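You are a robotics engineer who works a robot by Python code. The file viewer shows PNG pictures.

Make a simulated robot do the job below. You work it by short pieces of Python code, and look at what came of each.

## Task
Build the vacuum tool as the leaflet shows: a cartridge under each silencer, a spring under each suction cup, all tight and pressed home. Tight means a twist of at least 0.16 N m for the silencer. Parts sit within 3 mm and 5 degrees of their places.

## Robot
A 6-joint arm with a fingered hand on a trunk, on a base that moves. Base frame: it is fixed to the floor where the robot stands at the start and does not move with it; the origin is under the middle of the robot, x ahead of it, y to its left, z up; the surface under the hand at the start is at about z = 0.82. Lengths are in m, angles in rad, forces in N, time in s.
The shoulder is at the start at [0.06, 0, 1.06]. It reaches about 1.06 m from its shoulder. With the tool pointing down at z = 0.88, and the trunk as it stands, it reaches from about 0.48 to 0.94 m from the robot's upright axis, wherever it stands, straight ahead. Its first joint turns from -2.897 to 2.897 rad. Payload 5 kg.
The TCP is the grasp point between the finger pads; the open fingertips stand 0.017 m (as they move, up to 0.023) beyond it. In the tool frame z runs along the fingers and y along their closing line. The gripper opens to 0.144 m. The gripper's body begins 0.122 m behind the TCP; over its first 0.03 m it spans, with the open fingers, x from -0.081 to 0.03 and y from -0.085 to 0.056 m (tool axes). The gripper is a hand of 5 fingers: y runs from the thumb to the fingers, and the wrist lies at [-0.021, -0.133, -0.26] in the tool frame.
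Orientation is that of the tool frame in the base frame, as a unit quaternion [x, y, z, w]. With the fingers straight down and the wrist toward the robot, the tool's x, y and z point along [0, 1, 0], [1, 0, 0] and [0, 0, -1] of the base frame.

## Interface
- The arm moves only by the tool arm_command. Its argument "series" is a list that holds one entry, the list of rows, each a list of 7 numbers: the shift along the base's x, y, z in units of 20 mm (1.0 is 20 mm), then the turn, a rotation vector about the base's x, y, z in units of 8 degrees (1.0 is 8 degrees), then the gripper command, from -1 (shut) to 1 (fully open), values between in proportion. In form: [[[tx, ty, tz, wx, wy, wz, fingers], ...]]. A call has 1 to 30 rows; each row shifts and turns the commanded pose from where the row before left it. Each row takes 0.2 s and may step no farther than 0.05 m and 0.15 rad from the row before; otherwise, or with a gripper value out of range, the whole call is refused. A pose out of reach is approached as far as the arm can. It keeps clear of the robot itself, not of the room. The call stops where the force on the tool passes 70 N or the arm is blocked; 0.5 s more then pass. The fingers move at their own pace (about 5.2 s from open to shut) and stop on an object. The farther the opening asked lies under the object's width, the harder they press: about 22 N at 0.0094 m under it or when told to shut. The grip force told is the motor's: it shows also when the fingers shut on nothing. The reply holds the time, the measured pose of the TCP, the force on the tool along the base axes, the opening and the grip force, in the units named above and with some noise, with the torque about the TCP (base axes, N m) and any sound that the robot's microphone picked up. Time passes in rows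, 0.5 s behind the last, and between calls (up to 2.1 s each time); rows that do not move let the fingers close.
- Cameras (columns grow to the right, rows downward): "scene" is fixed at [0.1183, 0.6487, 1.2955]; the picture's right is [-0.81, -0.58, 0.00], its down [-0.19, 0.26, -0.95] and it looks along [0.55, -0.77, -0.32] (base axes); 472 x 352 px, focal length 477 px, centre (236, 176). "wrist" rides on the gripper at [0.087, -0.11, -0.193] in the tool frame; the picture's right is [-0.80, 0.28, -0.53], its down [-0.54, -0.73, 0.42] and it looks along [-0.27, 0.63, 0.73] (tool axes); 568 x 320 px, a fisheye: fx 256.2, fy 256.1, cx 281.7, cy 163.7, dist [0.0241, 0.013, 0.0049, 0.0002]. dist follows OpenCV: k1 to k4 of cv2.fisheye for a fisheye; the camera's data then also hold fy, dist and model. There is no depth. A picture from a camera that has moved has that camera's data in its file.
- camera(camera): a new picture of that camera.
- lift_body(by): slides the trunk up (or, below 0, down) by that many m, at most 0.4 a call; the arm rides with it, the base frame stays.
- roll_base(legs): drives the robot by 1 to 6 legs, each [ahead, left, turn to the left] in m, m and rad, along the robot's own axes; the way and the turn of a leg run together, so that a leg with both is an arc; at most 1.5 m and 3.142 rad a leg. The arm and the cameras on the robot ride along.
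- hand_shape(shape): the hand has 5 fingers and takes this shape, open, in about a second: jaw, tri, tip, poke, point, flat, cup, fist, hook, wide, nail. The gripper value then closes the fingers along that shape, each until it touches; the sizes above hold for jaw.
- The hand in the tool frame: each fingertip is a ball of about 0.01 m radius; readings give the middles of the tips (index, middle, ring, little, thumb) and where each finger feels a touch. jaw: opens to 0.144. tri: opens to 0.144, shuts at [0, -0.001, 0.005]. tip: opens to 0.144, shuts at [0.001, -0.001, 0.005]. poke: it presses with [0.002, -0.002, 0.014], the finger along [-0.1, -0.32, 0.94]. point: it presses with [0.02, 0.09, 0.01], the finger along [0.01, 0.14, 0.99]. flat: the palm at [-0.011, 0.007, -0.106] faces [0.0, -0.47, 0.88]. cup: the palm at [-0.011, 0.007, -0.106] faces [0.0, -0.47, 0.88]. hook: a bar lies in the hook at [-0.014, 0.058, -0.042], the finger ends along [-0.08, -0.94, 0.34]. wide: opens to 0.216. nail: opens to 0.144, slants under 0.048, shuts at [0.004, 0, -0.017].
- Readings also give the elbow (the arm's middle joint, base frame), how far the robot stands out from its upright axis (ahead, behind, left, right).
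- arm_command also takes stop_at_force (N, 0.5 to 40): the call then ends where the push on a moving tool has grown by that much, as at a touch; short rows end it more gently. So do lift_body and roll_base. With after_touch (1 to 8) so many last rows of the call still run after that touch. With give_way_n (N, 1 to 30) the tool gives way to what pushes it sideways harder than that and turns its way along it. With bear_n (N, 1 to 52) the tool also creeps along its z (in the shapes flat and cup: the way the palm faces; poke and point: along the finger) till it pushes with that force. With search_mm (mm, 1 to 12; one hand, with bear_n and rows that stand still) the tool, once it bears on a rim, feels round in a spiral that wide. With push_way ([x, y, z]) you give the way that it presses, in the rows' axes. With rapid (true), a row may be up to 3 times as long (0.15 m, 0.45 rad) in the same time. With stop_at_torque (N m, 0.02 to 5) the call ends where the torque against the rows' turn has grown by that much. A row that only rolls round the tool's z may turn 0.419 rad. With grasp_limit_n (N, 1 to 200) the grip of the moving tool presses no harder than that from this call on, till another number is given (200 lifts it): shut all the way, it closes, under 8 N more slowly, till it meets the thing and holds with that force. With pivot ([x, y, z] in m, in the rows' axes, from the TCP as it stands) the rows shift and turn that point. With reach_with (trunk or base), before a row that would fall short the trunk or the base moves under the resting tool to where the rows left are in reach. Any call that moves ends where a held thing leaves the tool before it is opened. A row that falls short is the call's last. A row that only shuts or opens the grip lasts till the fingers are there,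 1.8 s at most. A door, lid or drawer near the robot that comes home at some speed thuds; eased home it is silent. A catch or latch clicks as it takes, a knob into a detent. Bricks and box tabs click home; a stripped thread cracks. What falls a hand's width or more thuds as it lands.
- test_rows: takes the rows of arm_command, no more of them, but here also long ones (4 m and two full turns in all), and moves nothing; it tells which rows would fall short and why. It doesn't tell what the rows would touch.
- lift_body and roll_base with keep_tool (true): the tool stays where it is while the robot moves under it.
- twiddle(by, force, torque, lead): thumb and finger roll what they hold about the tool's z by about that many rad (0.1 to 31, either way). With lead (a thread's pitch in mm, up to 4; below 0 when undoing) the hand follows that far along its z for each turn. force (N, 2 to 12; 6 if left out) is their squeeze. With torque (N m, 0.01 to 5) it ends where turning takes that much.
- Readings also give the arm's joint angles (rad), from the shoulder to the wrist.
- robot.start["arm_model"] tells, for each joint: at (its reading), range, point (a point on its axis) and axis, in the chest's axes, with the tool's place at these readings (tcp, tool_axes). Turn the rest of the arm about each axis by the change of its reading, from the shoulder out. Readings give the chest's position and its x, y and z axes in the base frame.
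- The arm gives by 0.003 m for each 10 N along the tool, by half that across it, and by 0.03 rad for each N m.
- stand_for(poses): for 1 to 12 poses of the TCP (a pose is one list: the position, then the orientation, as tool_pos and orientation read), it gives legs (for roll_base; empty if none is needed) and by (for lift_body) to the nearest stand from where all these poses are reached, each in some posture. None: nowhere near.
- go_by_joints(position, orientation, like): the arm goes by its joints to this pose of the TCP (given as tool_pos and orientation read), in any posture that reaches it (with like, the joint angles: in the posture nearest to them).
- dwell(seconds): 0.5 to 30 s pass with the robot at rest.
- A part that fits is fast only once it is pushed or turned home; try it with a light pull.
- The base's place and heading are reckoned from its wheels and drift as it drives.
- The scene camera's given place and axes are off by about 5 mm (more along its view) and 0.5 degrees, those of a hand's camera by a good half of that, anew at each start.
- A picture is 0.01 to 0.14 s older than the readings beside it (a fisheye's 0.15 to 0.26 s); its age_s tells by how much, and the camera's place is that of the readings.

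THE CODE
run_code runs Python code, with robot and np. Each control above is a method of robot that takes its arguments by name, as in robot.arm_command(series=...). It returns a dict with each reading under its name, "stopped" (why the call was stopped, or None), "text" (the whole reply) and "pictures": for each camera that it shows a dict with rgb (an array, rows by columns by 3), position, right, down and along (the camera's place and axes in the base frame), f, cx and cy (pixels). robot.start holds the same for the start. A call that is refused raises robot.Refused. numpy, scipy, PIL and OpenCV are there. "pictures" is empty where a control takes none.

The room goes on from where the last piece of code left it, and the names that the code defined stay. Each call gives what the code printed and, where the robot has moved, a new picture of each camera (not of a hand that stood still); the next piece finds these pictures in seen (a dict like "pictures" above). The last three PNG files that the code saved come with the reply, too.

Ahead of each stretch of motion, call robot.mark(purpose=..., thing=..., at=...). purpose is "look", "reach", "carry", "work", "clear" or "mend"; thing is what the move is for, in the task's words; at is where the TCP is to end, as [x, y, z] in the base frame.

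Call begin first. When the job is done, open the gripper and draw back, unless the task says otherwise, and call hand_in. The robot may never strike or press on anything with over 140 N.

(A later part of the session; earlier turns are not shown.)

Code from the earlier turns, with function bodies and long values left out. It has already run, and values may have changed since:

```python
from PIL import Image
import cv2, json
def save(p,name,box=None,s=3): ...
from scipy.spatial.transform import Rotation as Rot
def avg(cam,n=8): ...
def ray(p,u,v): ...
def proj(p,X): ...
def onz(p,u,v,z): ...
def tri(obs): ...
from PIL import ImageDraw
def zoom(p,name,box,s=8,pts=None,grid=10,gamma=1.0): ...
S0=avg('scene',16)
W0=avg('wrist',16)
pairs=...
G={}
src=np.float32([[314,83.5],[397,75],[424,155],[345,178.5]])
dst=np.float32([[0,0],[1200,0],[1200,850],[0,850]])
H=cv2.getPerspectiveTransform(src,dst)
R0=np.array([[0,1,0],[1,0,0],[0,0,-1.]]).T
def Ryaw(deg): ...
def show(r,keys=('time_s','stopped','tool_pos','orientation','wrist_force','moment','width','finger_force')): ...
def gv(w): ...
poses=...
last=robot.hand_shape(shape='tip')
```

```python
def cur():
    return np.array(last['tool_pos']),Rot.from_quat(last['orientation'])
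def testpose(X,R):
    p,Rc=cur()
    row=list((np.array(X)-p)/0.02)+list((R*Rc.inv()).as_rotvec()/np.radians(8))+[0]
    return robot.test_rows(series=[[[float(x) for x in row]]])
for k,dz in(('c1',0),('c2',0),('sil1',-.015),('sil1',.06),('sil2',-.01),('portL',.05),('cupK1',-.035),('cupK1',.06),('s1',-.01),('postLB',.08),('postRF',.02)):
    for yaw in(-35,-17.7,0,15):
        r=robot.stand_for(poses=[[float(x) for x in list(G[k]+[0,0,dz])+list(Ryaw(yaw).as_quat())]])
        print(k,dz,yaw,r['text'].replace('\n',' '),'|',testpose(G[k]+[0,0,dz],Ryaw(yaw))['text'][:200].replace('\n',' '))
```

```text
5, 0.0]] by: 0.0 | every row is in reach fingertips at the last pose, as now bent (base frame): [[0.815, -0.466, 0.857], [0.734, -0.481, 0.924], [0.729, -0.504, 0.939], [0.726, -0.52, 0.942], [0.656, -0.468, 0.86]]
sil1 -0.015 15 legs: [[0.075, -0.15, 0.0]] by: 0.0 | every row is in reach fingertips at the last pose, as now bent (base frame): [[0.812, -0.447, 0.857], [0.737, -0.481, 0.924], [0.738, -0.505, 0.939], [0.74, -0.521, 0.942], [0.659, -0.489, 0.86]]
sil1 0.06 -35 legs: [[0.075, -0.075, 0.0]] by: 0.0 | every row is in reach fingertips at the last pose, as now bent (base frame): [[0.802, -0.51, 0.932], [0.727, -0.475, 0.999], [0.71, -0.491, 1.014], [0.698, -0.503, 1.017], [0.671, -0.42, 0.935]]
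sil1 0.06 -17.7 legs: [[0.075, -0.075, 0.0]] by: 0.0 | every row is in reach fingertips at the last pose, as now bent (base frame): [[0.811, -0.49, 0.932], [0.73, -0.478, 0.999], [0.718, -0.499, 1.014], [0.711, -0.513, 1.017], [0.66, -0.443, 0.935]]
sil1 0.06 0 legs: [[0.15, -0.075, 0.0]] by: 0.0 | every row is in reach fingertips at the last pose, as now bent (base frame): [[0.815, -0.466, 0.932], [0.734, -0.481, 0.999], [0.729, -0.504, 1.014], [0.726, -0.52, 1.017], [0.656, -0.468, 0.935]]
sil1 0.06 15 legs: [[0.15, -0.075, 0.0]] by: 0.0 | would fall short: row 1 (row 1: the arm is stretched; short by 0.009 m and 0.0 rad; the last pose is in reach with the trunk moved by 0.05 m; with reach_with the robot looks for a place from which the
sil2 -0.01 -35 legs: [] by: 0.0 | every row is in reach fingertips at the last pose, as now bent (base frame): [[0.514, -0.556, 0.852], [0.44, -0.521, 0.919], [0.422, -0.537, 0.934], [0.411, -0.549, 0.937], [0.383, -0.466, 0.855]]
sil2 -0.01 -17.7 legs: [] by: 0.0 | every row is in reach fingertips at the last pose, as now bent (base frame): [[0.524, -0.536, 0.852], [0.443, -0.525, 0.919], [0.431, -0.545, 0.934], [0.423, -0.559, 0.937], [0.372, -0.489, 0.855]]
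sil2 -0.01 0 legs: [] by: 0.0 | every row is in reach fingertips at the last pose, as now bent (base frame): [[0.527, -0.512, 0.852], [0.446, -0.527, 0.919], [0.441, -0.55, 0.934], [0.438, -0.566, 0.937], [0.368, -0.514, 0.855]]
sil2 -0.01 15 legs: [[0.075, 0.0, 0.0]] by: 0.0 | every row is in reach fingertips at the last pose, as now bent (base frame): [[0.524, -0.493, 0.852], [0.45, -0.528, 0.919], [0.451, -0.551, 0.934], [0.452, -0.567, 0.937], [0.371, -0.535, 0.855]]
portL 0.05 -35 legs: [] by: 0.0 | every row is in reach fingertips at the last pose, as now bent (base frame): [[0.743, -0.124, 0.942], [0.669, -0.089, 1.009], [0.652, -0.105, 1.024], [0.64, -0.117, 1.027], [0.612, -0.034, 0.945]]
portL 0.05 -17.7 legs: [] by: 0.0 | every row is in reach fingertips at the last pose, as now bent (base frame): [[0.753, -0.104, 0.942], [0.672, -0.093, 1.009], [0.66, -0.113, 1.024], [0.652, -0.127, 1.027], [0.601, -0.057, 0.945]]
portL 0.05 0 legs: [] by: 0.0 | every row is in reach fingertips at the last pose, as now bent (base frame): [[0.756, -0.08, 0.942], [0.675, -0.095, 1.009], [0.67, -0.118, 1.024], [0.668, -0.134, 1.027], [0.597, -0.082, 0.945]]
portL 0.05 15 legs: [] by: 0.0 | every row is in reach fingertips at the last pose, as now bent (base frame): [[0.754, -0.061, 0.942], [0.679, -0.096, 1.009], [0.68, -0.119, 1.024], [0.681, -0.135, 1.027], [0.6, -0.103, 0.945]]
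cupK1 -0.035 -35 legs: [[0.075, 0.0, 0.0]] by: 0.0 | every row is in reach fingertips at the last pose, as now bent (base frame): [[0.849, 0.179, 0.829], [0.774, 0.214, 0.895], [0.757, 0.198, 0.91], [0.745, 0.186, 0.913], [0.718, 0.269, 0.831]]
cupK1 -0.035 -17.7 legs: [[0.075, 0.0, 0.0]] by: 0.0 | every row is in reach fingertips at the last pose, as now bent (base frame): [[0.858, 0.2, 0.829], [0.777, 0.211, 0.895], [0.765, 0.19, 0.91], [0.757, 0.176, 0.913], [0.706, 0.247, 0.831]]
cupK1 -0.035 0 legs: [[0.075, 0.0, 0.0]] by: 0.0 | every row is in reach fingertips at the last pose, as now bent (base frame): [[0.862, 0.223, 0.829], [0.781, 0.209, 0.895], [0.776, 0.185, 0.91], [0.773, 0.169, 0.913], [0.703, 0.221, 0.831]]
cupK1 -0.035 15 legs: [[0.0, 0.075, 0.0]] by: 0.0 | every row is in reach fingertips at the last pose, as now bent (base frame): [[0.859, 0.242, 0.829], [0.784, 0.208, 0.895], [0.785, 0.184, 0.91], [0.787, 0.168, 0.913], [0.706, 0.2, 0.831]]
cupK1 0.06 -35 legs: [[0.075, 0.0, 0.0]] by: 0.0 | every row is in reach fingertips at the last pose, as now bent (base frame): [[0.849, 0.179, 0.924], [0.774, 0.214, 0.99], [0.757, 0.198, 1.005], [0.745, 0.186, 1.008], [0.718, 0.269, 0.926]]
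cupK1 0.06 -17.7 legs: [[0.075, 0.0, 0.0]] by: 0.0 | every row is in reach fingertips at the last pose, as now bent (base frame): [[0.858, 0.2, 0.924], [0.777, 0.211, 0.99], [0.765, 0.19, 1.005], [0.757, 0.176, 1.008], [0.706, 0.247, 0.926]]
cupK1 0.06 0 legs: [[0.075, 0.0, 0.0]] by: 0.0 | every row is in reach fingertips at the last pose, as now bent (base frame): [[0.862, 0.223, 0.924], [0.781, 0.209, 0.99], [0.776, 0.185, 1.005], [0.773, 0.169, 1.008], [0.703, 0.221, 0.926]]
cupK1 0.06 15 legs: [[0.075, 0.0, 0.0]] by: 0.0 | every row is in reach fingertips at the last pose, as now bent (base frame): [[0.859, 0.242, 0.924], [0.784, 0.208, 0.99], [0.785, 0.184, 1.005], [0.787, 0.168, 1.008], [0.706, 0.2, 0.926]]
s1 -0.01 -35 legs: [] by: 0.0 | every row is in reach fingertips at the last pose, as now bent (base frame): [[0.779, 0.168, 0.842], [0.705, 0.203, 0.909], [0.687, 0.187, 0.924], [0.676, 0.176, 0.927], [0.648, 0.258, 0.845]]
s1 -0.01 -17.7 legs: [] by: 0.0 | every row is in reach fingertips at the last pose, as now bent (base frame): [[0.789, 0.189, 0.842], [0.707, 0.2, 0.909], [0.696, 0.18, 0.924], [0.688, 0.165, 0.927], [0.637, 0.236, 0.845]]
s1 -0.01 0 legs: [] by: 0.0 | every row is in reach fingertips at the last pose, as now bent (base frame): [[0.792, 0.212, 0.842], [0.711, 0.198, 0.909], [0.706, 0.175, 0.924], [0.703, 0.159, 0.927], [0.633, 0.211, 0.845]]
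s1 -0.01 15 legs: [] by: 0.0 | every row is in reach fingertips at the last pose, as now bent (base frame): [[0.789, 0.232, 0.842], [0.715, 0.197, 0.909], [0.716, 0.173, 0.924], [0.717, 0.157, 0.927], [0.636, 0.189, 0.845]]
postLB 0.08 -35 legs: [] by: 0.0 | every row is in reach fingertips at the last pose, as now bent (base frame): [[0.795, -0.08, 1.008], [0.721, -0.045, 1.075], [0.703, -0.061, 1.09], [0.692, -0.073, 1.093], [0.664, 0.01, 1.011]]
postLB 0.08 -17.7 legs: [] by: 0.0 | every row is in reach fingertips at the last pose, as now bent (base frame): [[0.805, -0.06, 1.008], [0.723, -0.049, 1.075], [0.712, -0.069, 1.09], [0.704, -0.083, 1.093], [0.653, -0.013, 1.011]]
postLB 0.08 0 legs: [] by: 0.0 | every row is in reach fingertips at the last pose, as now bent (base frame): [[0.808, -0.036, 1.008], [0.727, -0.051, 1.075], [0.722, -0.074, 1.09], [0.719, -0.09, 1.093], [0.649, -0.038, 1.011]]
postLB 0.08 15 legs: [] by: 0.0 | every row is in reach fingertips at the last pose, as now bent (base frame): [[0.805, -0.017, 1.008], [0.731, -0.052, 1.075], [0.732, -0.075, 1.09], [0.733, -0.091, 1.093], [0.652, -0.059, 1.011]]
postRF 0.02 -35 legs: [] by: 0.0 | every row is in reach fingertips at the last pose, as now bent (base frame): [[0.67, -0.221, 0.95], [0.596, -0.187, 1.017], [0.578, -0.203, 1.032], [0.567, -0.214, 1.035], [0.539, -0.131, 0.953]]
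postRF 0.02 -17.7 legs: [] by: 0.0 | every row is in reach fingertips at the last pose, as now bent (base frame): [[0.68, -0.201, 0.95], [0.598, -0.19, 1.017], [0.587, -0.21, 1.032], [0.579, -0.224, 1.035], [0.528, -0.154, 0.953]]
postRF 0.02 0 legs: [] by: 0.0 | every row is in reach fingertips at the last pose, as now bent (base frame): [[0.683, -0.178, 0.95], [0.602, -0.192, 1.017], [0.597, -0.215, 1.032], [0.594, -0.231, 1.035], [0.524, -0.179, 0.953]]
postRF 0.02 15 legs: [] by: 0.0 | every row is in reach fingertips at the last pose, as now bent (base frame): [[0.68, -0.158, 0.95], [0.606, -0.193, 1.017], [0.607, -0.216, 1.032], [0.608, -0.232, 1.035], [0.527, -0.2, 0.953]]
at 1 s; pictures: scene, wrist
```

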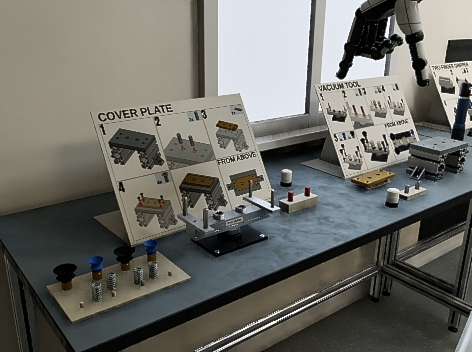

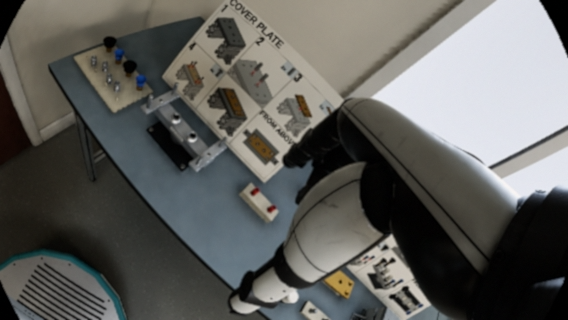

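```python
from scipy.spatial.transform import Slerp
from scipy.interpolate import CubicSpline
grip=1.0
def cmd(rows,**kw):
    global last,grip
    rows=[[float(x) for x in r] for r in rows]
    last=robot.arm_command(series=[rows],**kw); grip=rows[-1][6]
    return last
def mkrows(pts,R=None,g=None,n=None,vmax=0.032,rnd=0.03,rspan=(0,1),gstart=0):
    # polyline from the present pose through pts, corners rounded, eased at both ends
    p,Rc=cur(); W=[p]+[np.array(q,float) for q in pts]
    C=[W[0]]
    for i in range(1,len(W)-1):
        a,b,c=W[i-1],W[i],W[i+1];la=np.linalg.norm(b-a);lc=np.linalg.norm(c-b)
        s=b+(a-b)/la*min(rnd,la*.5);e=b+(c-b)/lc*min(rnd,lc*.5)
        for t in np.linspace(0,1,12): C.append((1-t)**2*s+2*t*(1-t)*b+t*t*e)
    C.append(W[-1]);C=np.array(C);L=np.r_[0,np.cumsum(np.linalg.norm(np.diff(C,axis=0),axis=1))]
    rv=(R*Rc.inv()).as_rotvec() if R is not None else np.zeros(3)
    if n is None: n=int(max(2,np.ceil(1.5*L[-1]/vmax),np.ceil(np.sqrt(L[-1]/0.0035)),np.ceil(1.5*np.linalg.norm(rv)/0.12/(rspan[1]-rspan[0]))))
    n=min(n,30)
    t=np.linspace(0,1,n+1);s=3*t*t-2*t**3
    X=np.stack([np.interp(s*L[-1],L,C[:,k]) for k in range(3)],1)
    sr=np.clip((s-rspan[0])/(rspan[1]-rspan[0]),0,1)
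    gg=grip if g is None else g
    return [list((X[i+1]-X[i])/0.02)+list(rv*(sr[i+1]-sr[i])/np.radians(8))+[gg if s[i+1]>=gstart else grip] for i in range(n)]
def go(pts,R=None,g=None,n=None,vmax=0.032,rnd=0.03,rspan=(0,1),gstart=0,**kw):
    r=cmd(mkrows(pts,R,g,n,vmax,rnd,rspan,gstart),**kw);show(r);return r
RB=Ryaw(-17.7)
robot.mark(purpose='reach',thing='cartridge',at=[0.647,-0.332,0.93])
r=go([[0.63,-0.328,0.99],[0.647,-0.332,0.93]],RB,gv(0.04),n=18)
print(r['text'])
S1=avg('scene',8);W1=avg('wrist',8)
zoom(W1,'a.png',(0,0,568,320),3,grid=20)
zoom(W1,'b.png',(220,160,360,290),8)
zoom(S1,'c.png',(250,120,340,220),10)
```

```text
{'time_s': 5.5, 'stopped': None, 'tool_pos': [0.6448, -0.3314, 0.9305], 'orientation': [0.807, 0.59, -0.001, -0.002], 'wrist_force': [0.1, -0.1, -0.1], 'moment': [0.02, -0.01, -0.01], 'width': 0.0394, 'finger_force': 0.0}
time_s: 5.5
tool_pos: [0.6448, -0.3314, 0.9305]
orientation: [0.807, 0.59, -0.001, -0.002]
wrist_force: [0.1, -0.1, -0.1]
moment: [0.02, -0.01, -0.01]
width: 0.0394
finger_force: 0.0
shape: tip
fingertips: [[-0.0001, 0.0291, 0.0042], [-0.0116, -0.0046, -0.0668], [-0.0346, -0.0098, -0.0785], [-0.0513, -0.0115, -0.0881], [-0.0009, -0.0315, 0.0043]]
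joint angles: [0.602, 0.41, 0.0, 1.698, 0.281, 0.515, -0.745]
elbow: [0.2084, -0.1012, 1.3688]
joints allow a turn about the tool's z of: [0.0, -1.745]
trunk travel left (down, up): [-0.469, 0.121]
robot x, y, heading: [-0.0023, 0.0012, 0.005]
stands out: [0.714, 0.319, 0.319, 0.426]
chest position: [0.0001, 0.0001, 1.0606]
chest axes: [[1.0, 0.0, -0.001], [0.0, 1.0, 0.0005], [0.001, -0.0005, 1.0]]
at 6 s; pictures: scene, wrist, a.png, b.png, c.png
```

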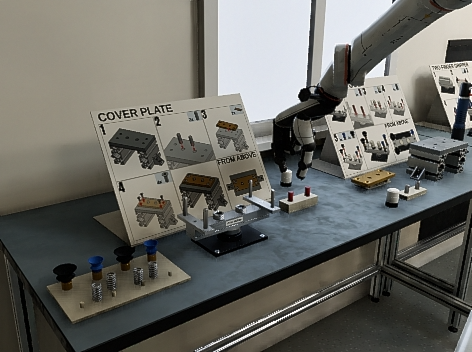

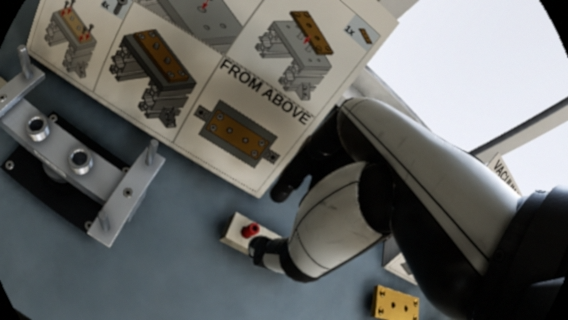

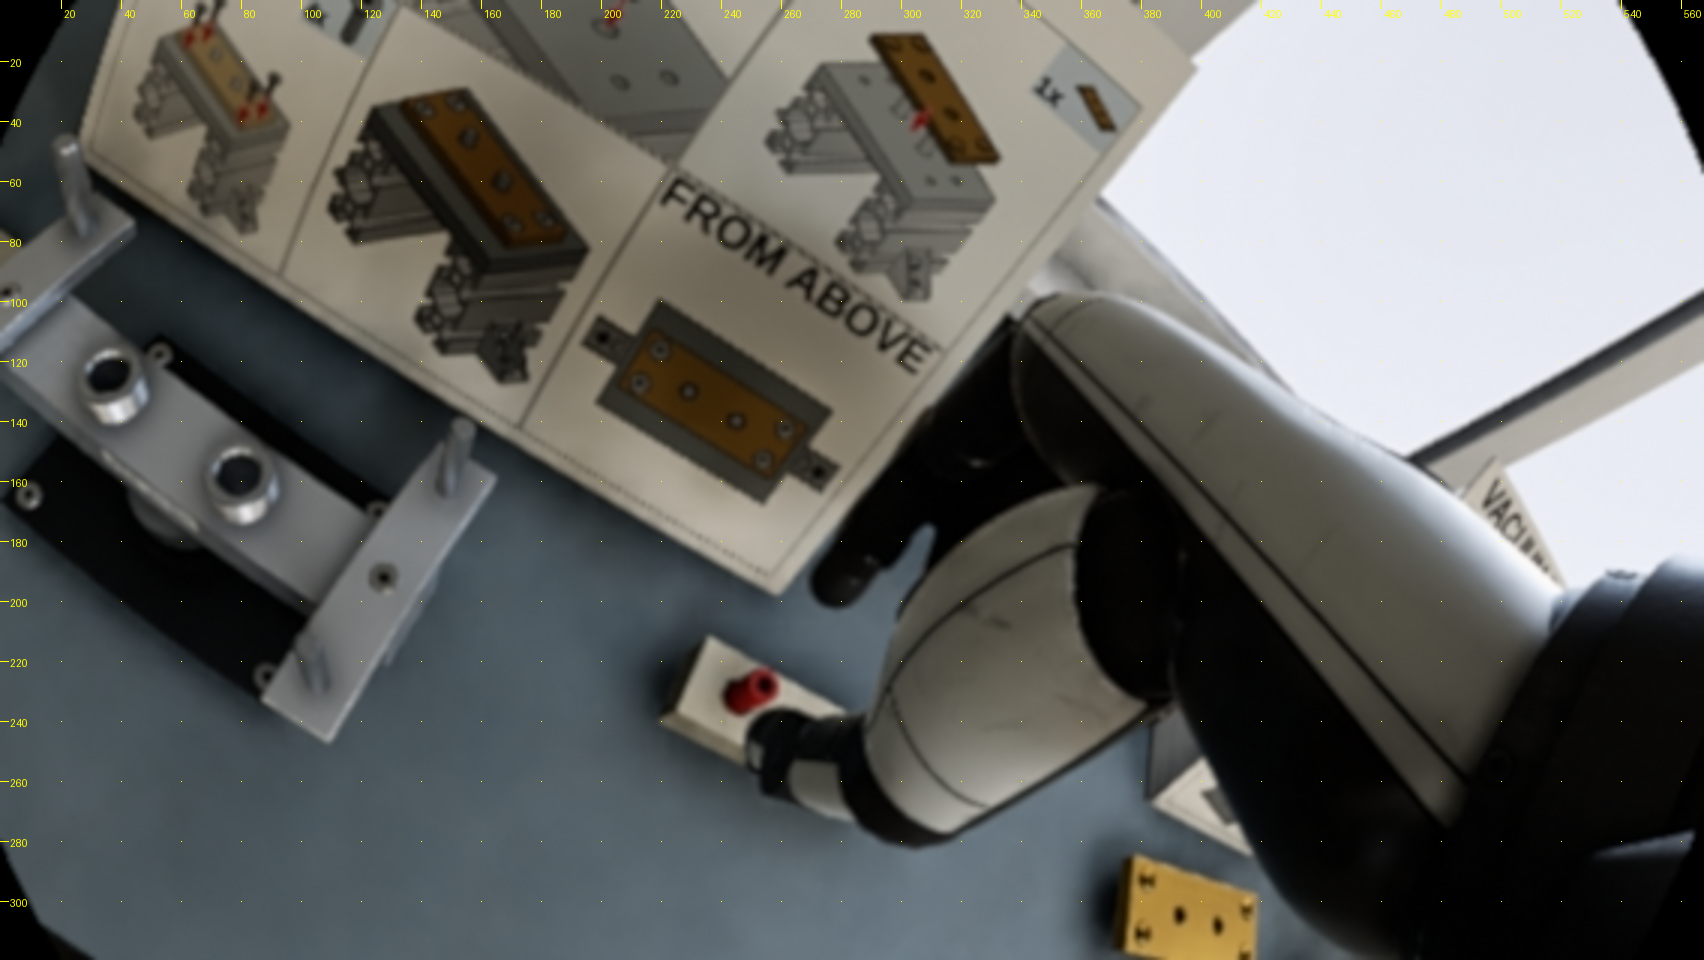

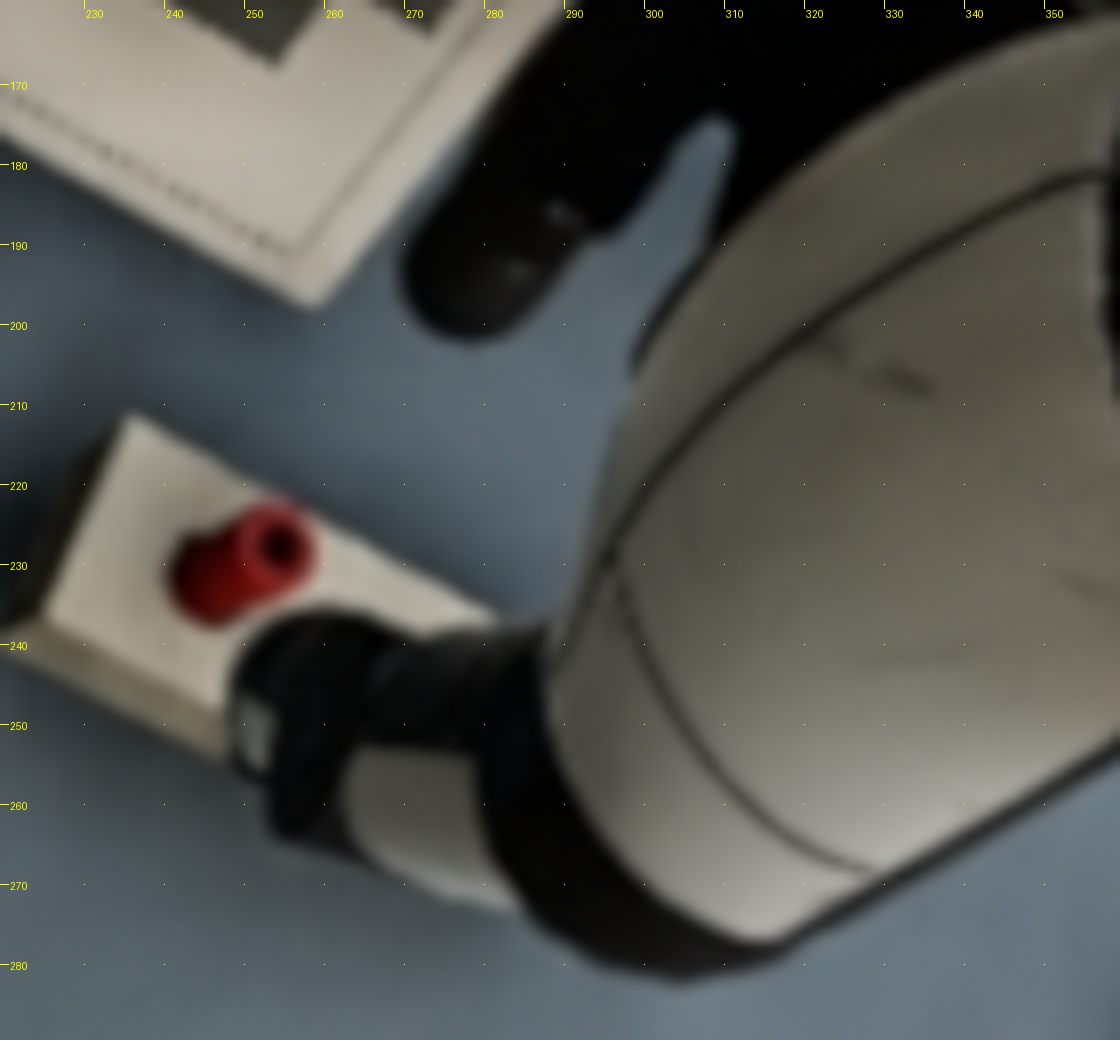

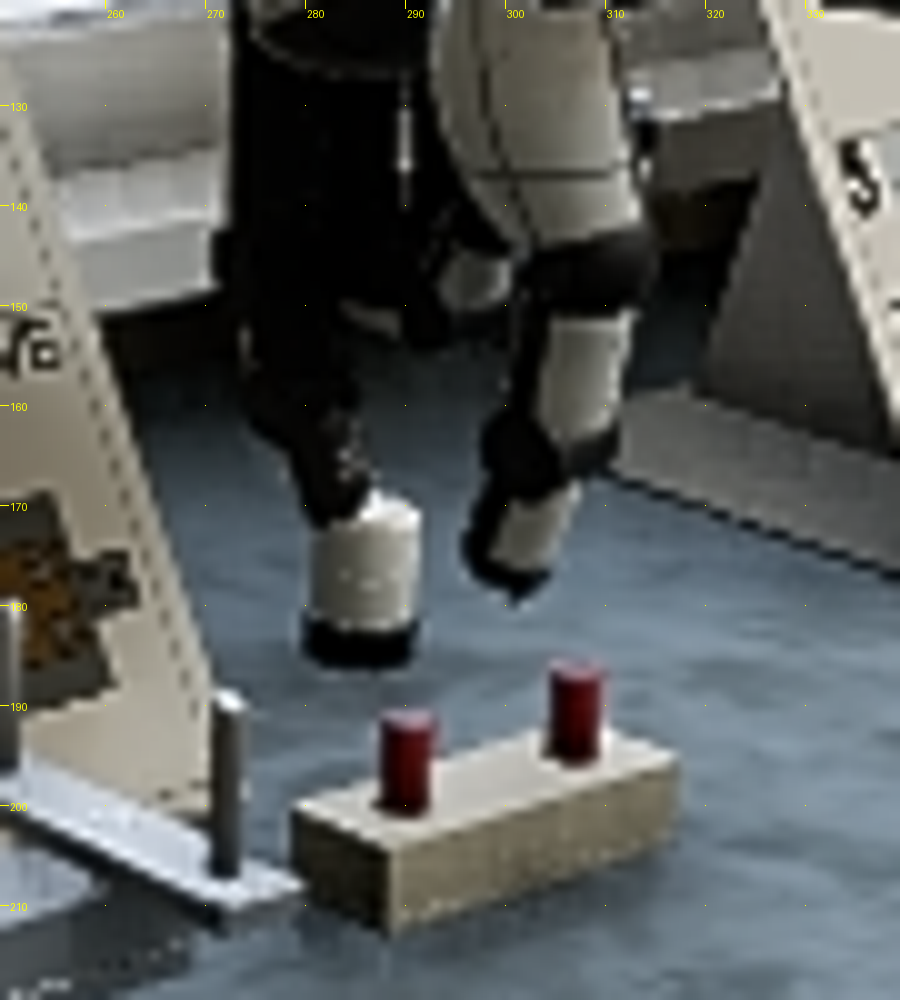

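```python
zoom(W1,'a.png',(0,100,170,255),7,gamma=.8)
zoom(W1,'b.png',(0,0,170,130),7,gamma=.8)
zoom(W1,'c.png',(160,0,400,210),5,gamma=.8)
def tips(r,i=(0,4)):
    return Rot.from_quat(r['orientation']).apply(np.array(r['fingertips'])[list(i)])+r['tool_pos']
r1=r
print(proj(W1,tips(r)),proj(S1,tips(r)))
print(robot.camera(camera='wrist')['text'])
```

```text
[[284.6225 195.0856]
 [265.9955 250.1205]] [[285.4034 170.0527]
 [302.8551 176.2431]]
taken
at 6 s; pictures: a.png, b.png, c.png
```

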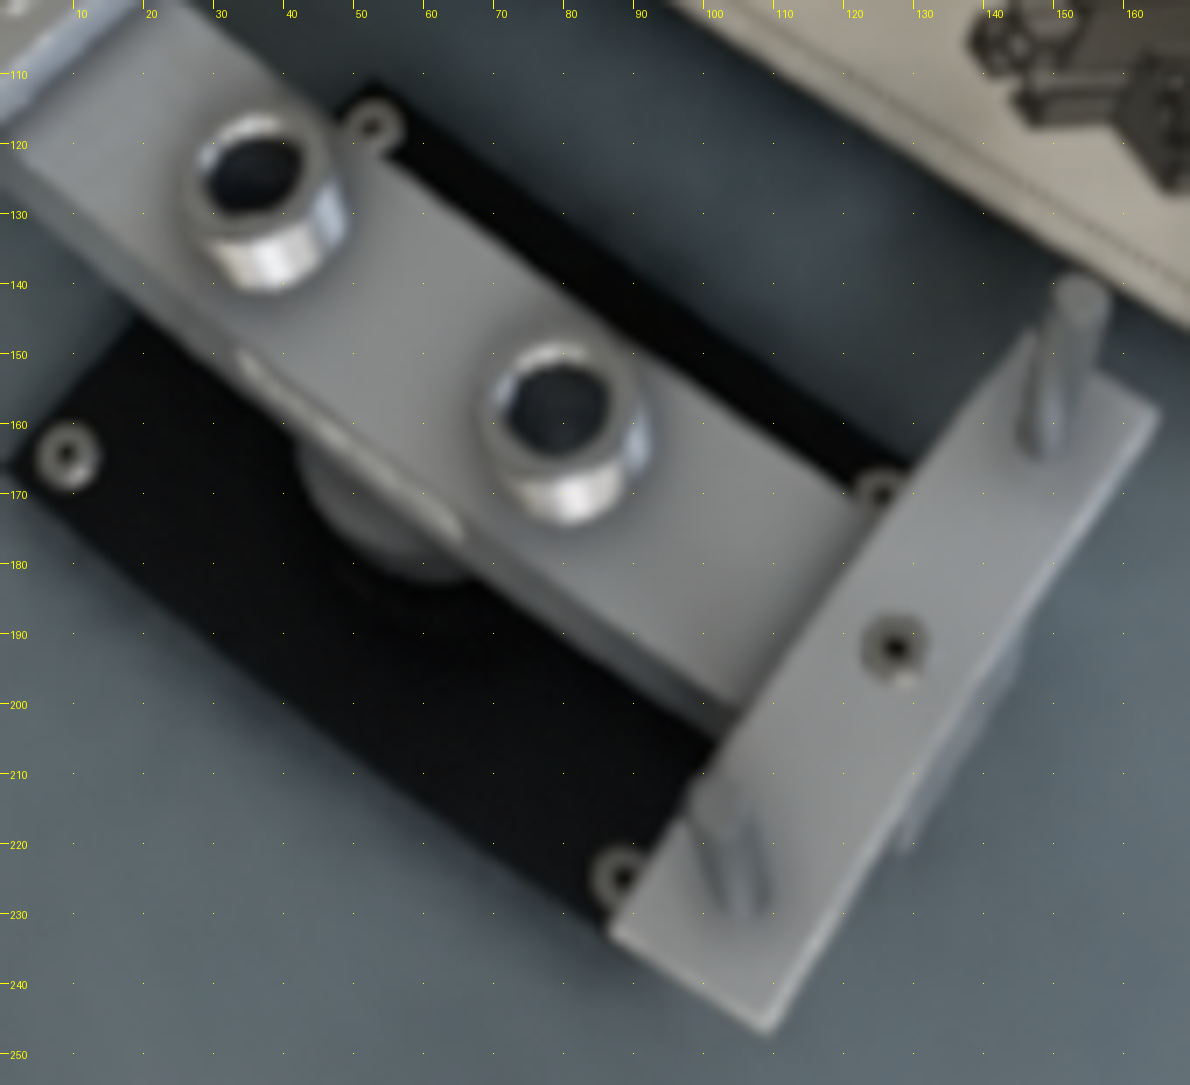

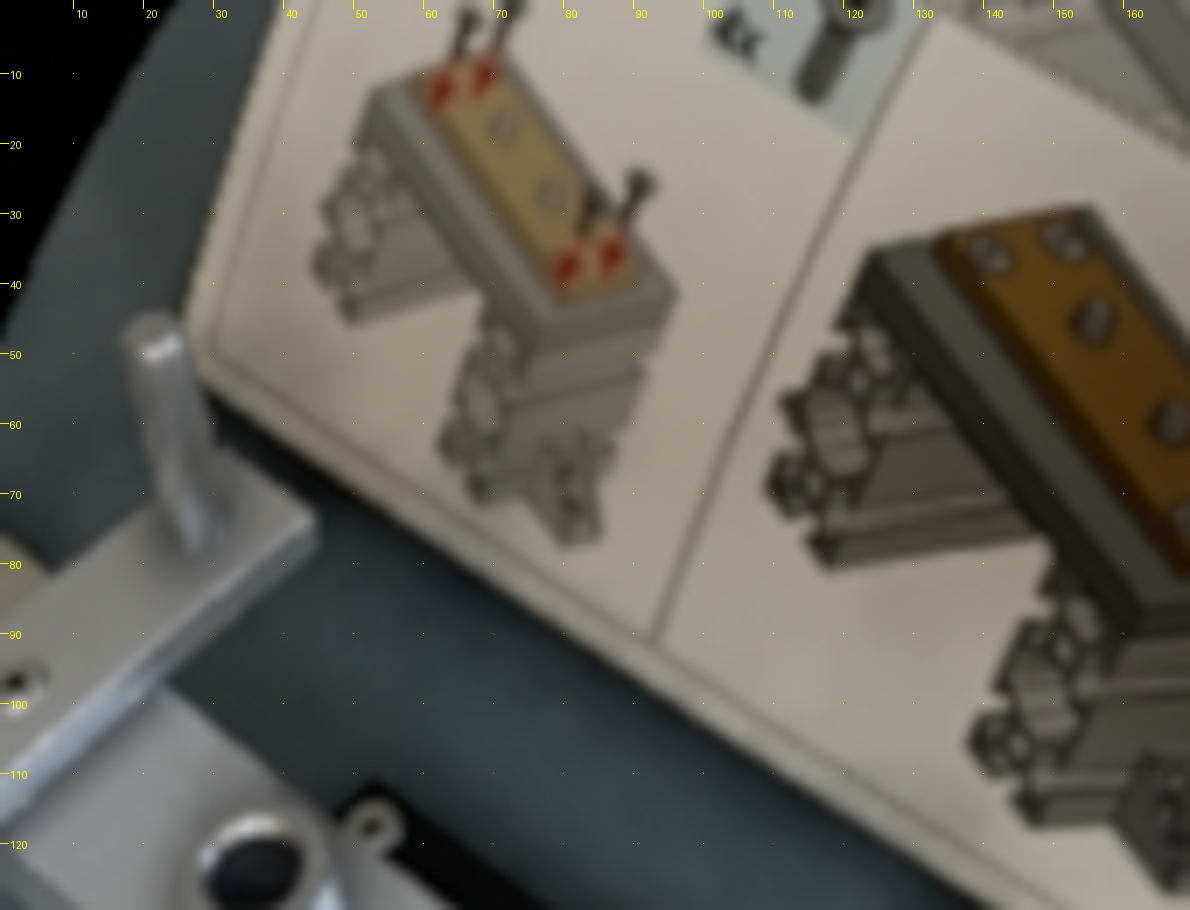

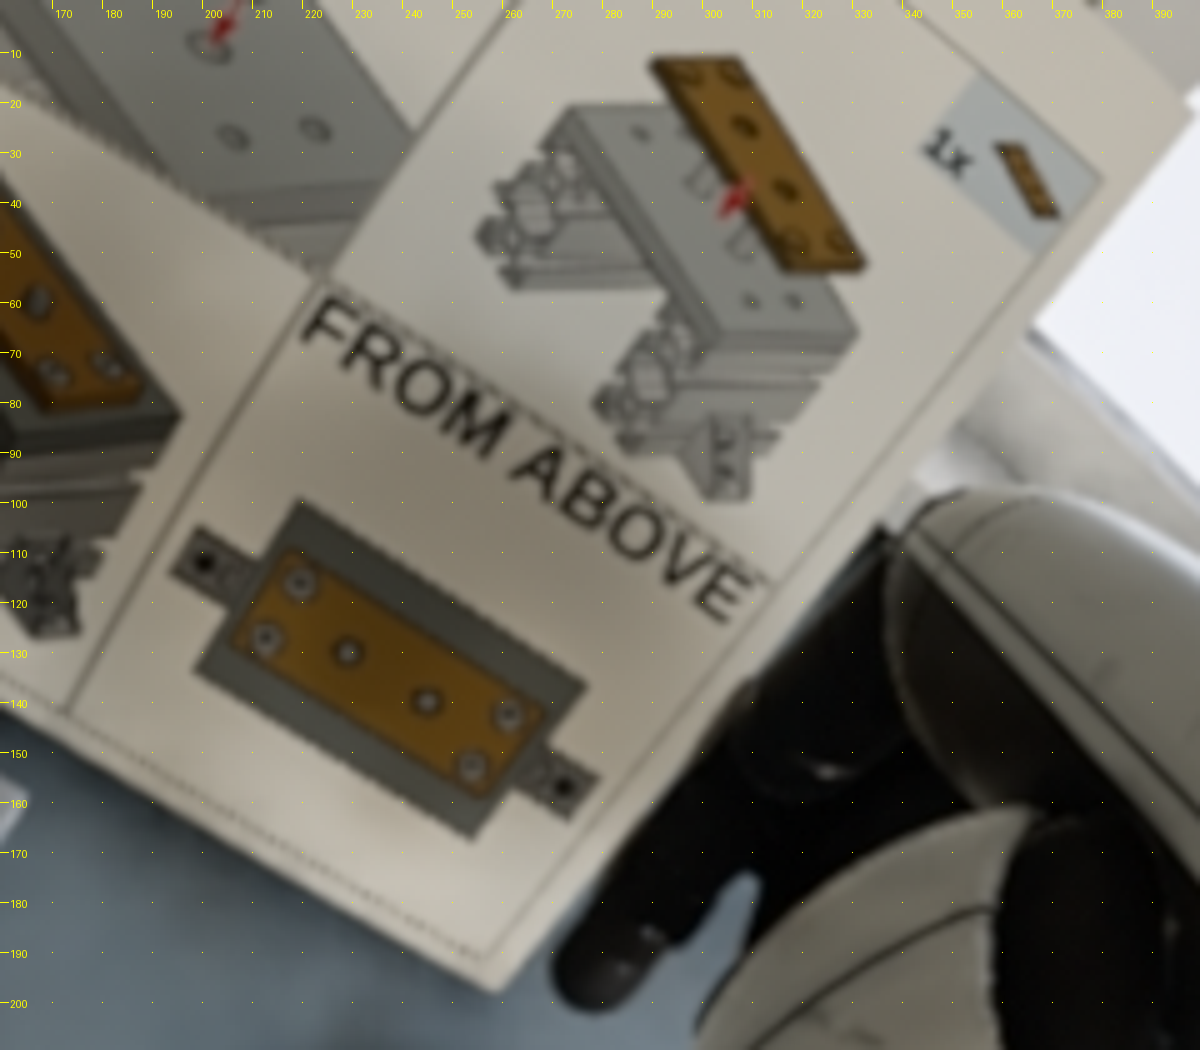

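```python
zoom(W0,'a.png',(135,75,240,180),10,gamma=.8)
zoom(W0,'b.png',(215,55,335,230),7,gamma=.8)
zoom(S0,'c.png',(85,85,280,250),6,gamma=.8)
```

```text
at 6 s; pictures: a.png, b.png, c.png
```

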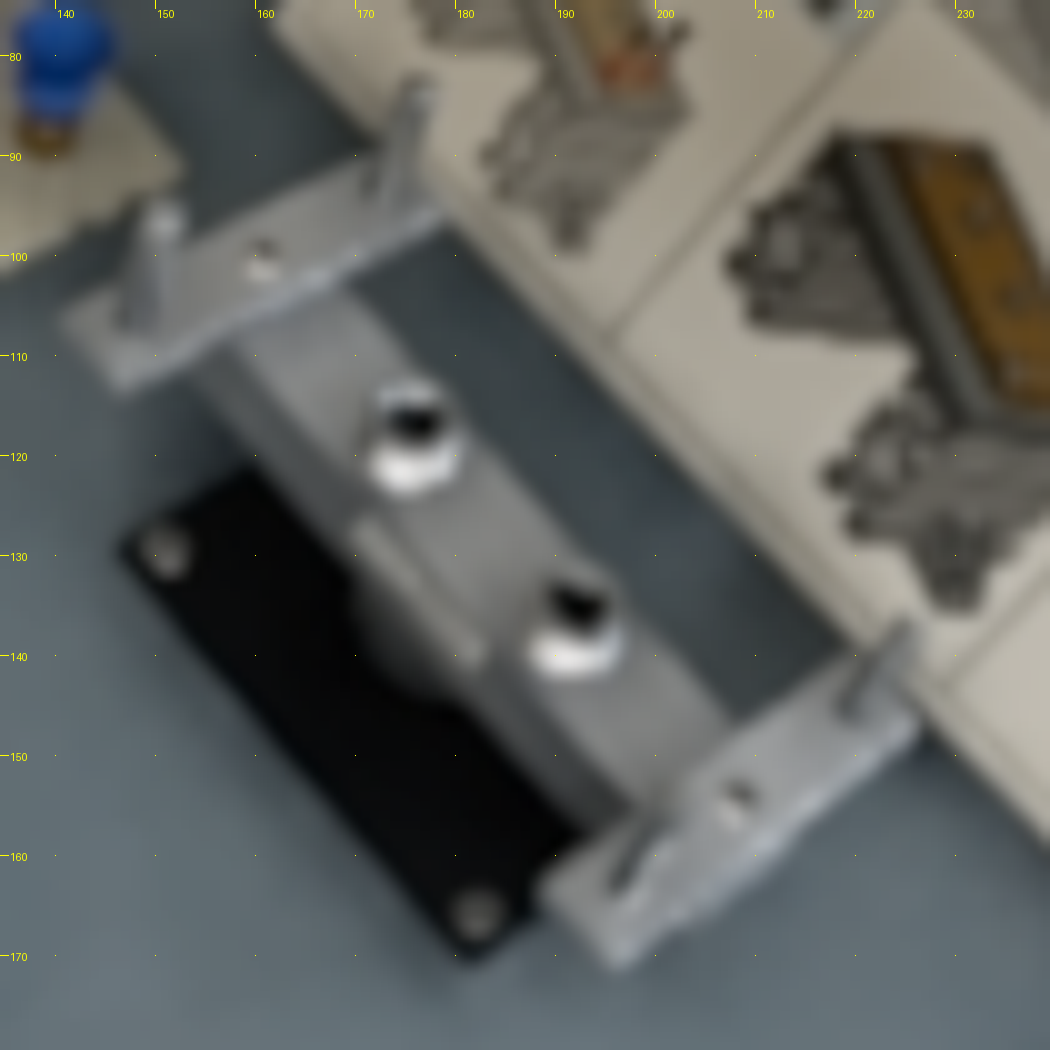

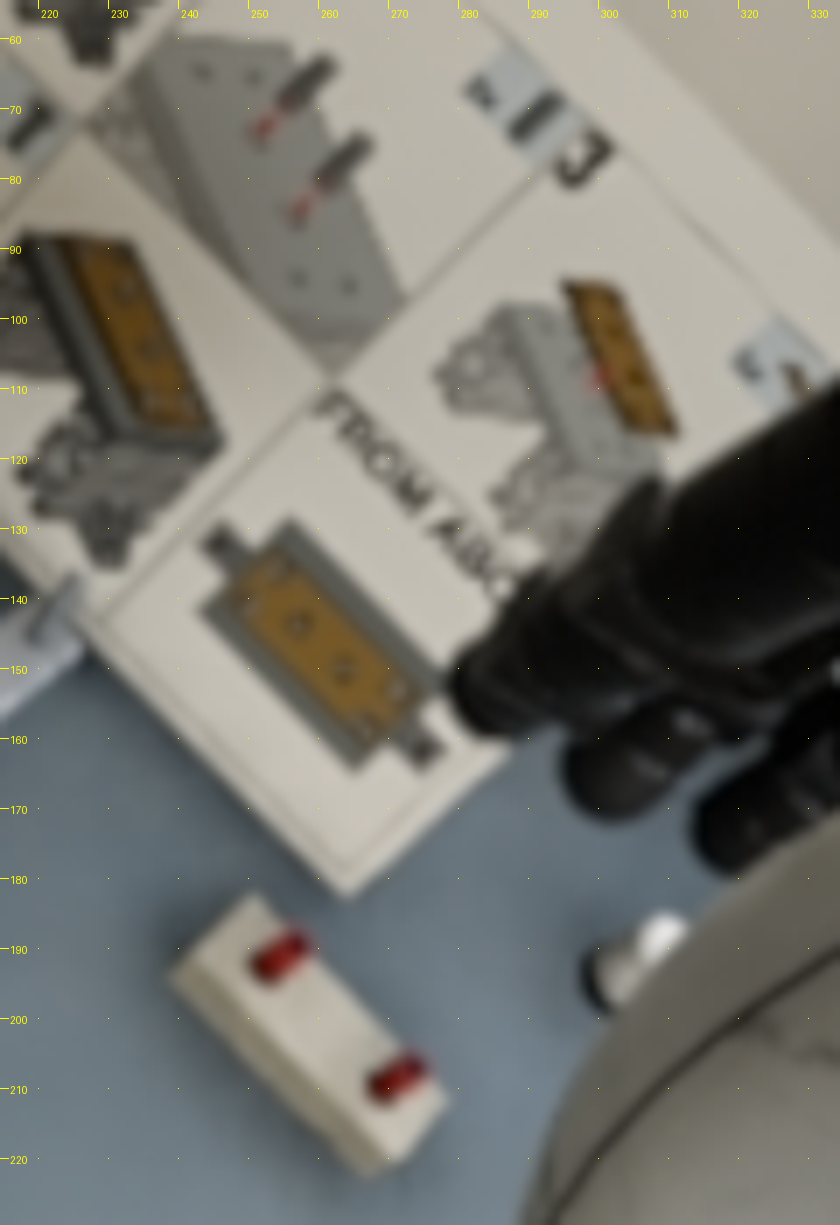

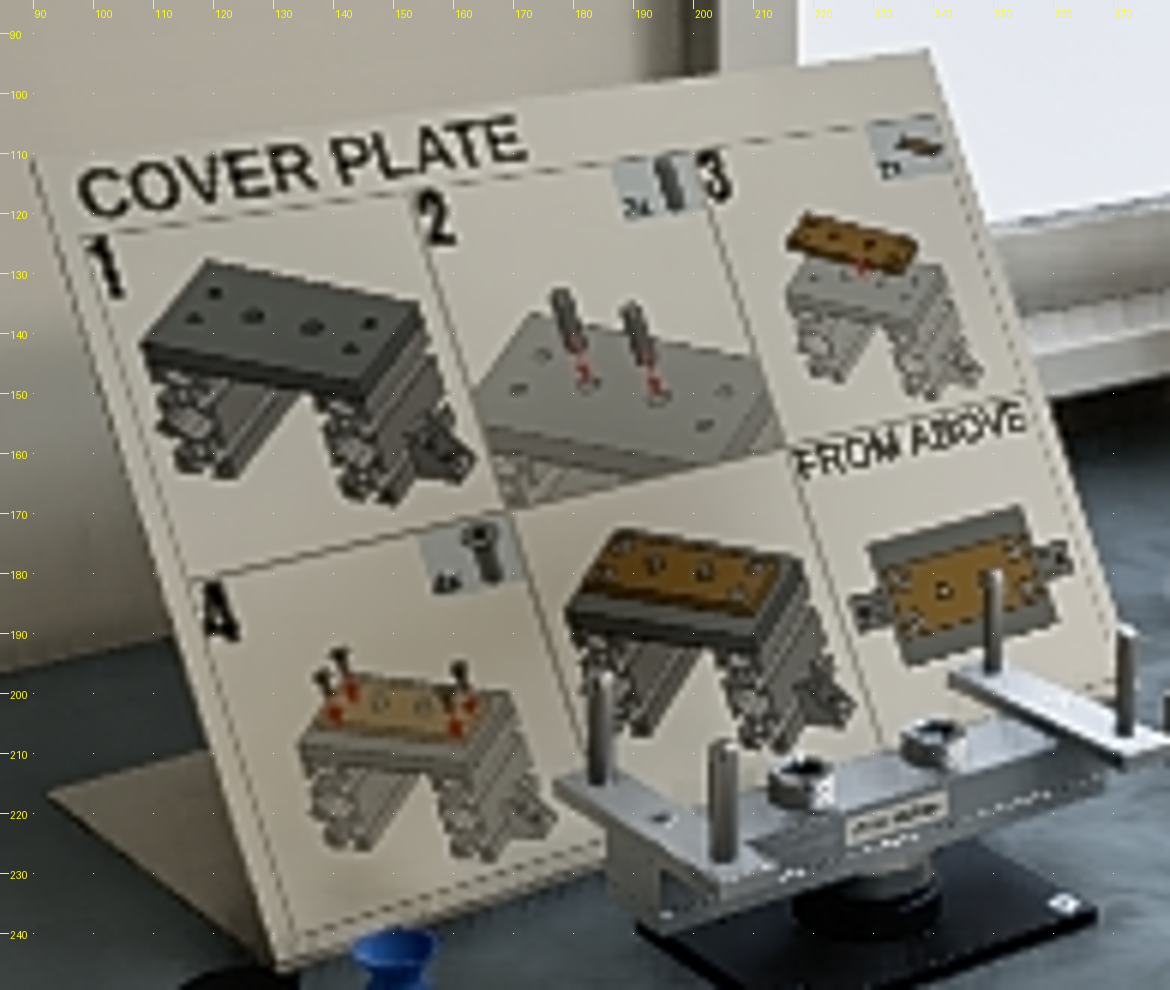

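```python
from scipy.optimize import least_squares
V={'S':S0,'W0':W0,'W1':W1}
OB={}
def ob(k,v,u,w,s=0.5): OB.setdefault(k,{})[v]=(u,w,s)
for k,(a,b) in pairs.items():
    s=0.9 if k[:3] in('cup','sil') or k in('s1','s2','s3','s4') else 0.6
    if k!='leafBR': ob(k,'S',*a,s)
    ob(k,'W0',*b,s)
for k,(u,v) in {'portL':(35.6,123.5),'portR':(78.9,157),'postLB':(21.3,48),'postRB':(154,142.5),'postRF':(102,214.5),'postLBb':(28.5,75),'postRBb':(149,161.5),'postRFb':(106,227.8),'holeL':(1.8,97),'scrL':(9.2,164.5),'scrR':(88.6,224.8),'c1':(254.2,227.6),'leafBR':(259,198.7),'holeR':(127.3,192)}.items(): ob(k,'W1',u,v)
ob('holeR','W0',208.2,154.6);ob('portL','W0',176.1,116.3);ob('portR','W0',192.3,135)
more={
'la':((228.7,175.2),(255.8,128),(219.7,99)),
'lb':((235.6,195.3),(242.5,141.5),(198,133.5)),
'lc':((260.8,188.2),(265.3,165.2),(254,168)),
'ld':((254.5,168.3),None,(277.5,136.8)),
'le':((241.8,182.8),(257.3,143.5),(229,129.8)),
'lf':((201.8,155.2),(257,94.3),(206,26.8)),
'lg':((205.2,149.4),(264.3,95.2),(222.5,25.3)),
'lh':((215.2,158.7),(262.3,108.8),(224.3,55.5)),
'li':((228.2,128.6),(300,108.3),(306.5,39.2)),
'lj':((239.3,92.3),None,(398.5,22.3)),
'lk':((168.7,169.5),(225.8,71.8),(132.3,2.7)),
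'll':(None,(195.5,108.4),(92.7,91.4)),
'lm':(None,(229,143.3),(172.7,142)),
'ln':((193.7,178.5),(232.3,95.8),(155.8,45.3)),
'lo':((201.8,179.5),(235.8,104),(167.2,59.8)),
'blkBL':((278.3,199.7),(250.8,181.6),(235.8,210.5)),
'blkFL':((288.5,204.2),(241.3,191.5),(224.7,236)),
'barRFo':(None,(196.3,171.5),(109.2,247.5)),
'barRFi':((271.7,210.3),(188.3,163),(86.3,232.5)),
}
for k,o in more.items():
    for v,q in zip(('S','W0','W1'),o):
        if q: ob(k,v,*q)
FIX=[('W1',tips(r1)[0],(279.5,192.5),1.5),('W1',tips(r1)[1],(260,247),2.5),('S',tips(r1)[0],(282.5,168.3),1),('S',tips(r1)[1],(300.5,174.3),1)]
def corr(p,c):
    M=np.stack([p['right'],p['down'],p['along']],1);U,_,Vt=np.linalg.svd(M);M=U@Vt
    q=dict(p);q['position']=p['position']+M@c[:3];M=M@Rot.from_rotvec(c[3:]).as_matrix()
    q['right'],q['down'],q['along']=M.T;return q
cS=np.zeros(6);cW=np.zeros(6);EXTRA=[]
def BA(verbose=True):
    global cS,cW,VC
    ks=[k for k in OB if len(OB[k])>1];vs=[v for v in V if v!='S']
    for k in ks:
        if k not in G: G[k]=tri([(V[v],o[0],o[1]) for v,o in OB[k].items()])[0]
    idx={v:[(i,*OB[k][v]) for i,k in enumerate(ks) if v in OB[k]] for v in V};idx={v:np.array(a) for v,a in idx.items()}
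    def un(x):
        C={'S':corr(V['S'],x[:6])}
        for i,v in enumerate(vs): C[v]=corr(V[v],x[6:12]+x[12+6*i:18+6*i])
        return C,x[12+6*len(vs):].reshape(-1,3)
    def f(x):
        C,X=un(x)
        r=[x[:6]/[.005,.005,.01,.009,.009,.009],x[6:12]/[.003,.003,.005,.005,.005,.005],(x[12:12+6*len(vs)].reshape(-1,6)/([.0004]*3+[.001]*3)).ravel()]
        for v,a in idx.items():
            if len(a): r.append(((proj(C[v],X[a[:,0].astype(int)])-a[:,1:3])/a[:,3:4]).ravel())
        for v,P,uv,s in FIX: r.append((proj(C[v],P)-uv)/s)
        D=dict(zip(ks,X))
        for e in EXTRA: r.append(np.atleast_1d(e(D)))
        return np.concatenate(r)
    x0=np.r_[cS,cW,np.zeros(6*len(vs)),np.array([G[k] for k in ks]).ravel()]
    s=least_squares(f,x0,x_scale=.001,loss='soft_l1',f_scale=1.5)
    cS=s.x[:6];cW=s.x[6:12];VC,X=un(s.x)
    sd=np.sqrt(np.diag(np.linalg.inv(s.jac.T@s.jac)))
    print('cost',s.cost,len(s.fun)-len(x0),'cS',cS,'cW',cW,'sd',sd[6:12])
    for i,k in enumerate(ks):
        G[k]=X[i]
        if verbose is True or (verbose and k in verbose): print(k,X[i],' '.join('%s(%.1f,%.1f)'%(v,*(proj(VC[v],X[i])-o[:2])) for v,o in OB[k].items()))
    for v,P,uv,s_ in FIX: print('fix',v,np.round(proj(VC[v],P)-uv,1))
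BA()
```

```text
cost 26.31354631847695 112 cS [ 0.0022  0.0008  0.0031 -0.0044  0.0041 -0.0039] cW [ 0.0041  0.0005 -0.0066 -0.0024  0.0042  0.0023] sd [0.0014 0.0013 0.0031 0.0025 0.0025 0.004 ]
portL [ 0.6802 -0.0854  0.8945] S(-0.2,-0.3) W0(-0.3,-0.1) W1(0.1,0.1)
portR [ 0.6629 -0.1424  0.8935] S(-0.2,-0.2) W0(-0.2,-0.1) W1(0.1,0.1)
postLF [ 0.6612 -0.02    0.9302] S(-0.3,-0.3) W0(-0.1,0.5)
postLB [ 0.7323 -0.0419  0.9308] S(0.0,-0.0) W0(0.0,-0.3) W1(0.0,0.1)
postRF [ 0.6098 -0.1866  0.9296] S(-0.2,0.4) W0(1.5,-0.5) W1(-0.1,0.2)
postRB [ 0.6822 -0.2093  0.9299] S(0.1,0.1) W0(0.3,-0.1) W1(-0.1,0.0)
postLFb [ 0.6619 -0.0197  0.889 ] S(-0.0,-0.0) W0(-0.0,0.1)
postLBb [ 0.734  -0.0407  0.89  ] S(0.3,0.2) W0(-0.4,-0.2) W1(0.1,-0.1)
postRFb [ 0.6083 -0.1873  0.8901] S(0.6,0.2) W0(0.8,0.4) W1(-0.2,-0.2)
postRBb [ 0.6826 -0.2094  0.8906] S(-0.1,-0.1) W0(-0.3,-0.3) W1(0.1,0.1)
holeL [ 0.6969 -0.0303  0.8906] S(0.1,-0.1) W0(-0.4,-0.6) W1(0.1,0.1)
scrL [ 0.6522 -0.0442  0.8297] S(0.1,-0.1) W0(-0.5,-0.3) W1(0.1,0.0)
scrR [ 0.6169 -0.1604  0.8296] S(0.1,0.0) W0(0.1,0.2) W1(-0.1,-0.1)
c1 [ 0.6498 -0.3424  0.8682] S(-0.1,-0.2) W0(0.0,0.3) W1(-0.1,-0.0)
c2 [ 0.6313 -0.3988  0.8682] S(0.0,0.0) W0(0.0,-0.0)
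sil1 [ 0.7426 -0.482   0.8687] S(-0.4,-0.3) W0(-0.2,0.5)
sil2 [ 0.4498 -0.5287  0.859 ] S(0.6,0.1) W0(0.1,-0.6)
cupK1 [0.7851 0.2179 0.8668] S(0.1,0.1) W0(0.0,-0.1)
cupB1 [0.7689 0.1657 0.8681] S(-0.3,-0.3) W0(-0.2,0.7)
cupK2 [0.7521 0.1111 0.8674] S(0.0,0.0) W0(0.0,-0.0)
cupB2 [0.7355 0.0587 0.868 ] S(-0.2,-0.2) W0(-0.1,0.4)
bdFL [0.6966 0.2738 0.8286] S(-0.1,-0.1) W0(-0.0,0.1)
bdFR [0.6332 0.0599 0.8272] S(0.1,0.1) W0(0.1,-0.2)
bdBR [0.7544 0.0239 0.8284] S(-0.1,-0.1) W0(-0.1,0.2)
peg1 [0.718  0.2379 0.8356] S(0.3,0.3) W0(0.2,-0.7)
peg4 [0.6678 0.0789 0.836 ] S(0.1,0.1) W0(0.0,-0.1)
leafBL [0.8158 0.0396 0.8266] S(-0.1,-0.1) W0(-0.1,0.2)
leafBR [ 0.707  -0.3665  0.8265] W0(0.4,-0.1) W1(-0.1,0.1)
s1 [0.7152 0.2077 0.856 ] S(0.1,0.1) W0(0.0,-0.1)
s2 [0.721  0.1704 0.856 ] S(-0.0,-0.0) W0(-0.0,0.0)
s3 [0.6968 0.1301 0.8558] S(-0.1,-0.1) W0(-0.0,0.1)
s4 [0.6909 0.0982 0.8563] S(-0.1,-0.1) W0(-0.0,0.1)
holeR [ 0.647  -0.1974  0.8866] W1(0.1,0.0) W0(-0.1,-0.1)
la [ 0.782  -0.2635  0.9059] S(0.0,-0.0) W0(0.3,0.0) W1(-0.2,0.0)
lb [ 0.7554 -0.2559  0.8609] S(-0.1,-0.1) W0(-0.1,0.4) W1(-0.0,-0.1)
lc [ 0.7341 -0.3399  0.8586] S(0.2,0.0) W0(-0.0,0.2) W1(-0.0,-0.2)
ld [ 0.7592 -0.3465  0.9062] S(0.1,0.1) W1(0.0,-0.1)
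le [ 0.7604 -0.2894  0.8831] S(-0.2,-0.1) W0(0.0,0.0) W1(-0.0,0.1)
lf [ 0.8266 -0.2138  0.9623] S(-0.0,-0.1) W0(-0.3,-0.3) W1(0.1,0.1)
lg [ 0.8284 -0.23    0.9722] S(0.1,0.1) W0(-0.2,-0.3) W1(0.1,0.0)
lh [ 0.8106 -0.2469  0.9471] S(0.2,0.3) W0(0.0,-0.1) W1(0.0,-0.1)
li [ 0.8241 -0.3188  1.0086] S(-0.0,-0.2) W0(0.1,0.0) W1(-0.1,0.1)
lj [ 0.8475 -0.4009  1.0877] S(-0.0,0.2) W1(0.1,-0.0)
lk [ 0.8445 -0.1162  0.9455] S(0.3,1.1) W0(-0.4,1.1) W1(0.2,-1.2)
ll [ 0.7794 -0.1008  0.8381] W0(-0.0,0.1) W1(-0.0,-0.1)
lm [ 0.7486 -0.2295  0.8328] W0(-0.0,-0.0) W1(0.0,0.0)
ln [ 0.8145 -0.1663  0.919 ] S(-0.3,-0.4) W0(-0.0,0.5) W1(-0.1,0.0)
lo [ 0.8056 -0.1863  0.9119] S(-0.1,-0.1) W0(0.3,0.3) W1(-0.1,-0.0)
blkBL [ 0.6739 -0.3259  0.8458] S(-0.2,-0.1) W0(0.0,0.3) W1(-0.1,-0.0)
blkFL [ 0.6385 -0.3155  0.8447] S(-0.1,0.2) W0(0.8,-0.6) W1(-0.1,0.4)
barRFo [ 0.5922 -0.1945  0.8897] W0(-0.2,-0.2) W1(0.1,0.1)
barRFi [ 0.5996 -0.1712  0.8887] S(0.2,0.1) W0(0.2,0.1) W1(-0.1,-0.1)
fix W1 [0.  0.8]
fix W1 [ 1.1 -0.3]
fix S [ 0.2 -0.5]
fix S [-0.4 -0.2]
at 6 s; pictures: none, as the robot has not moved
```

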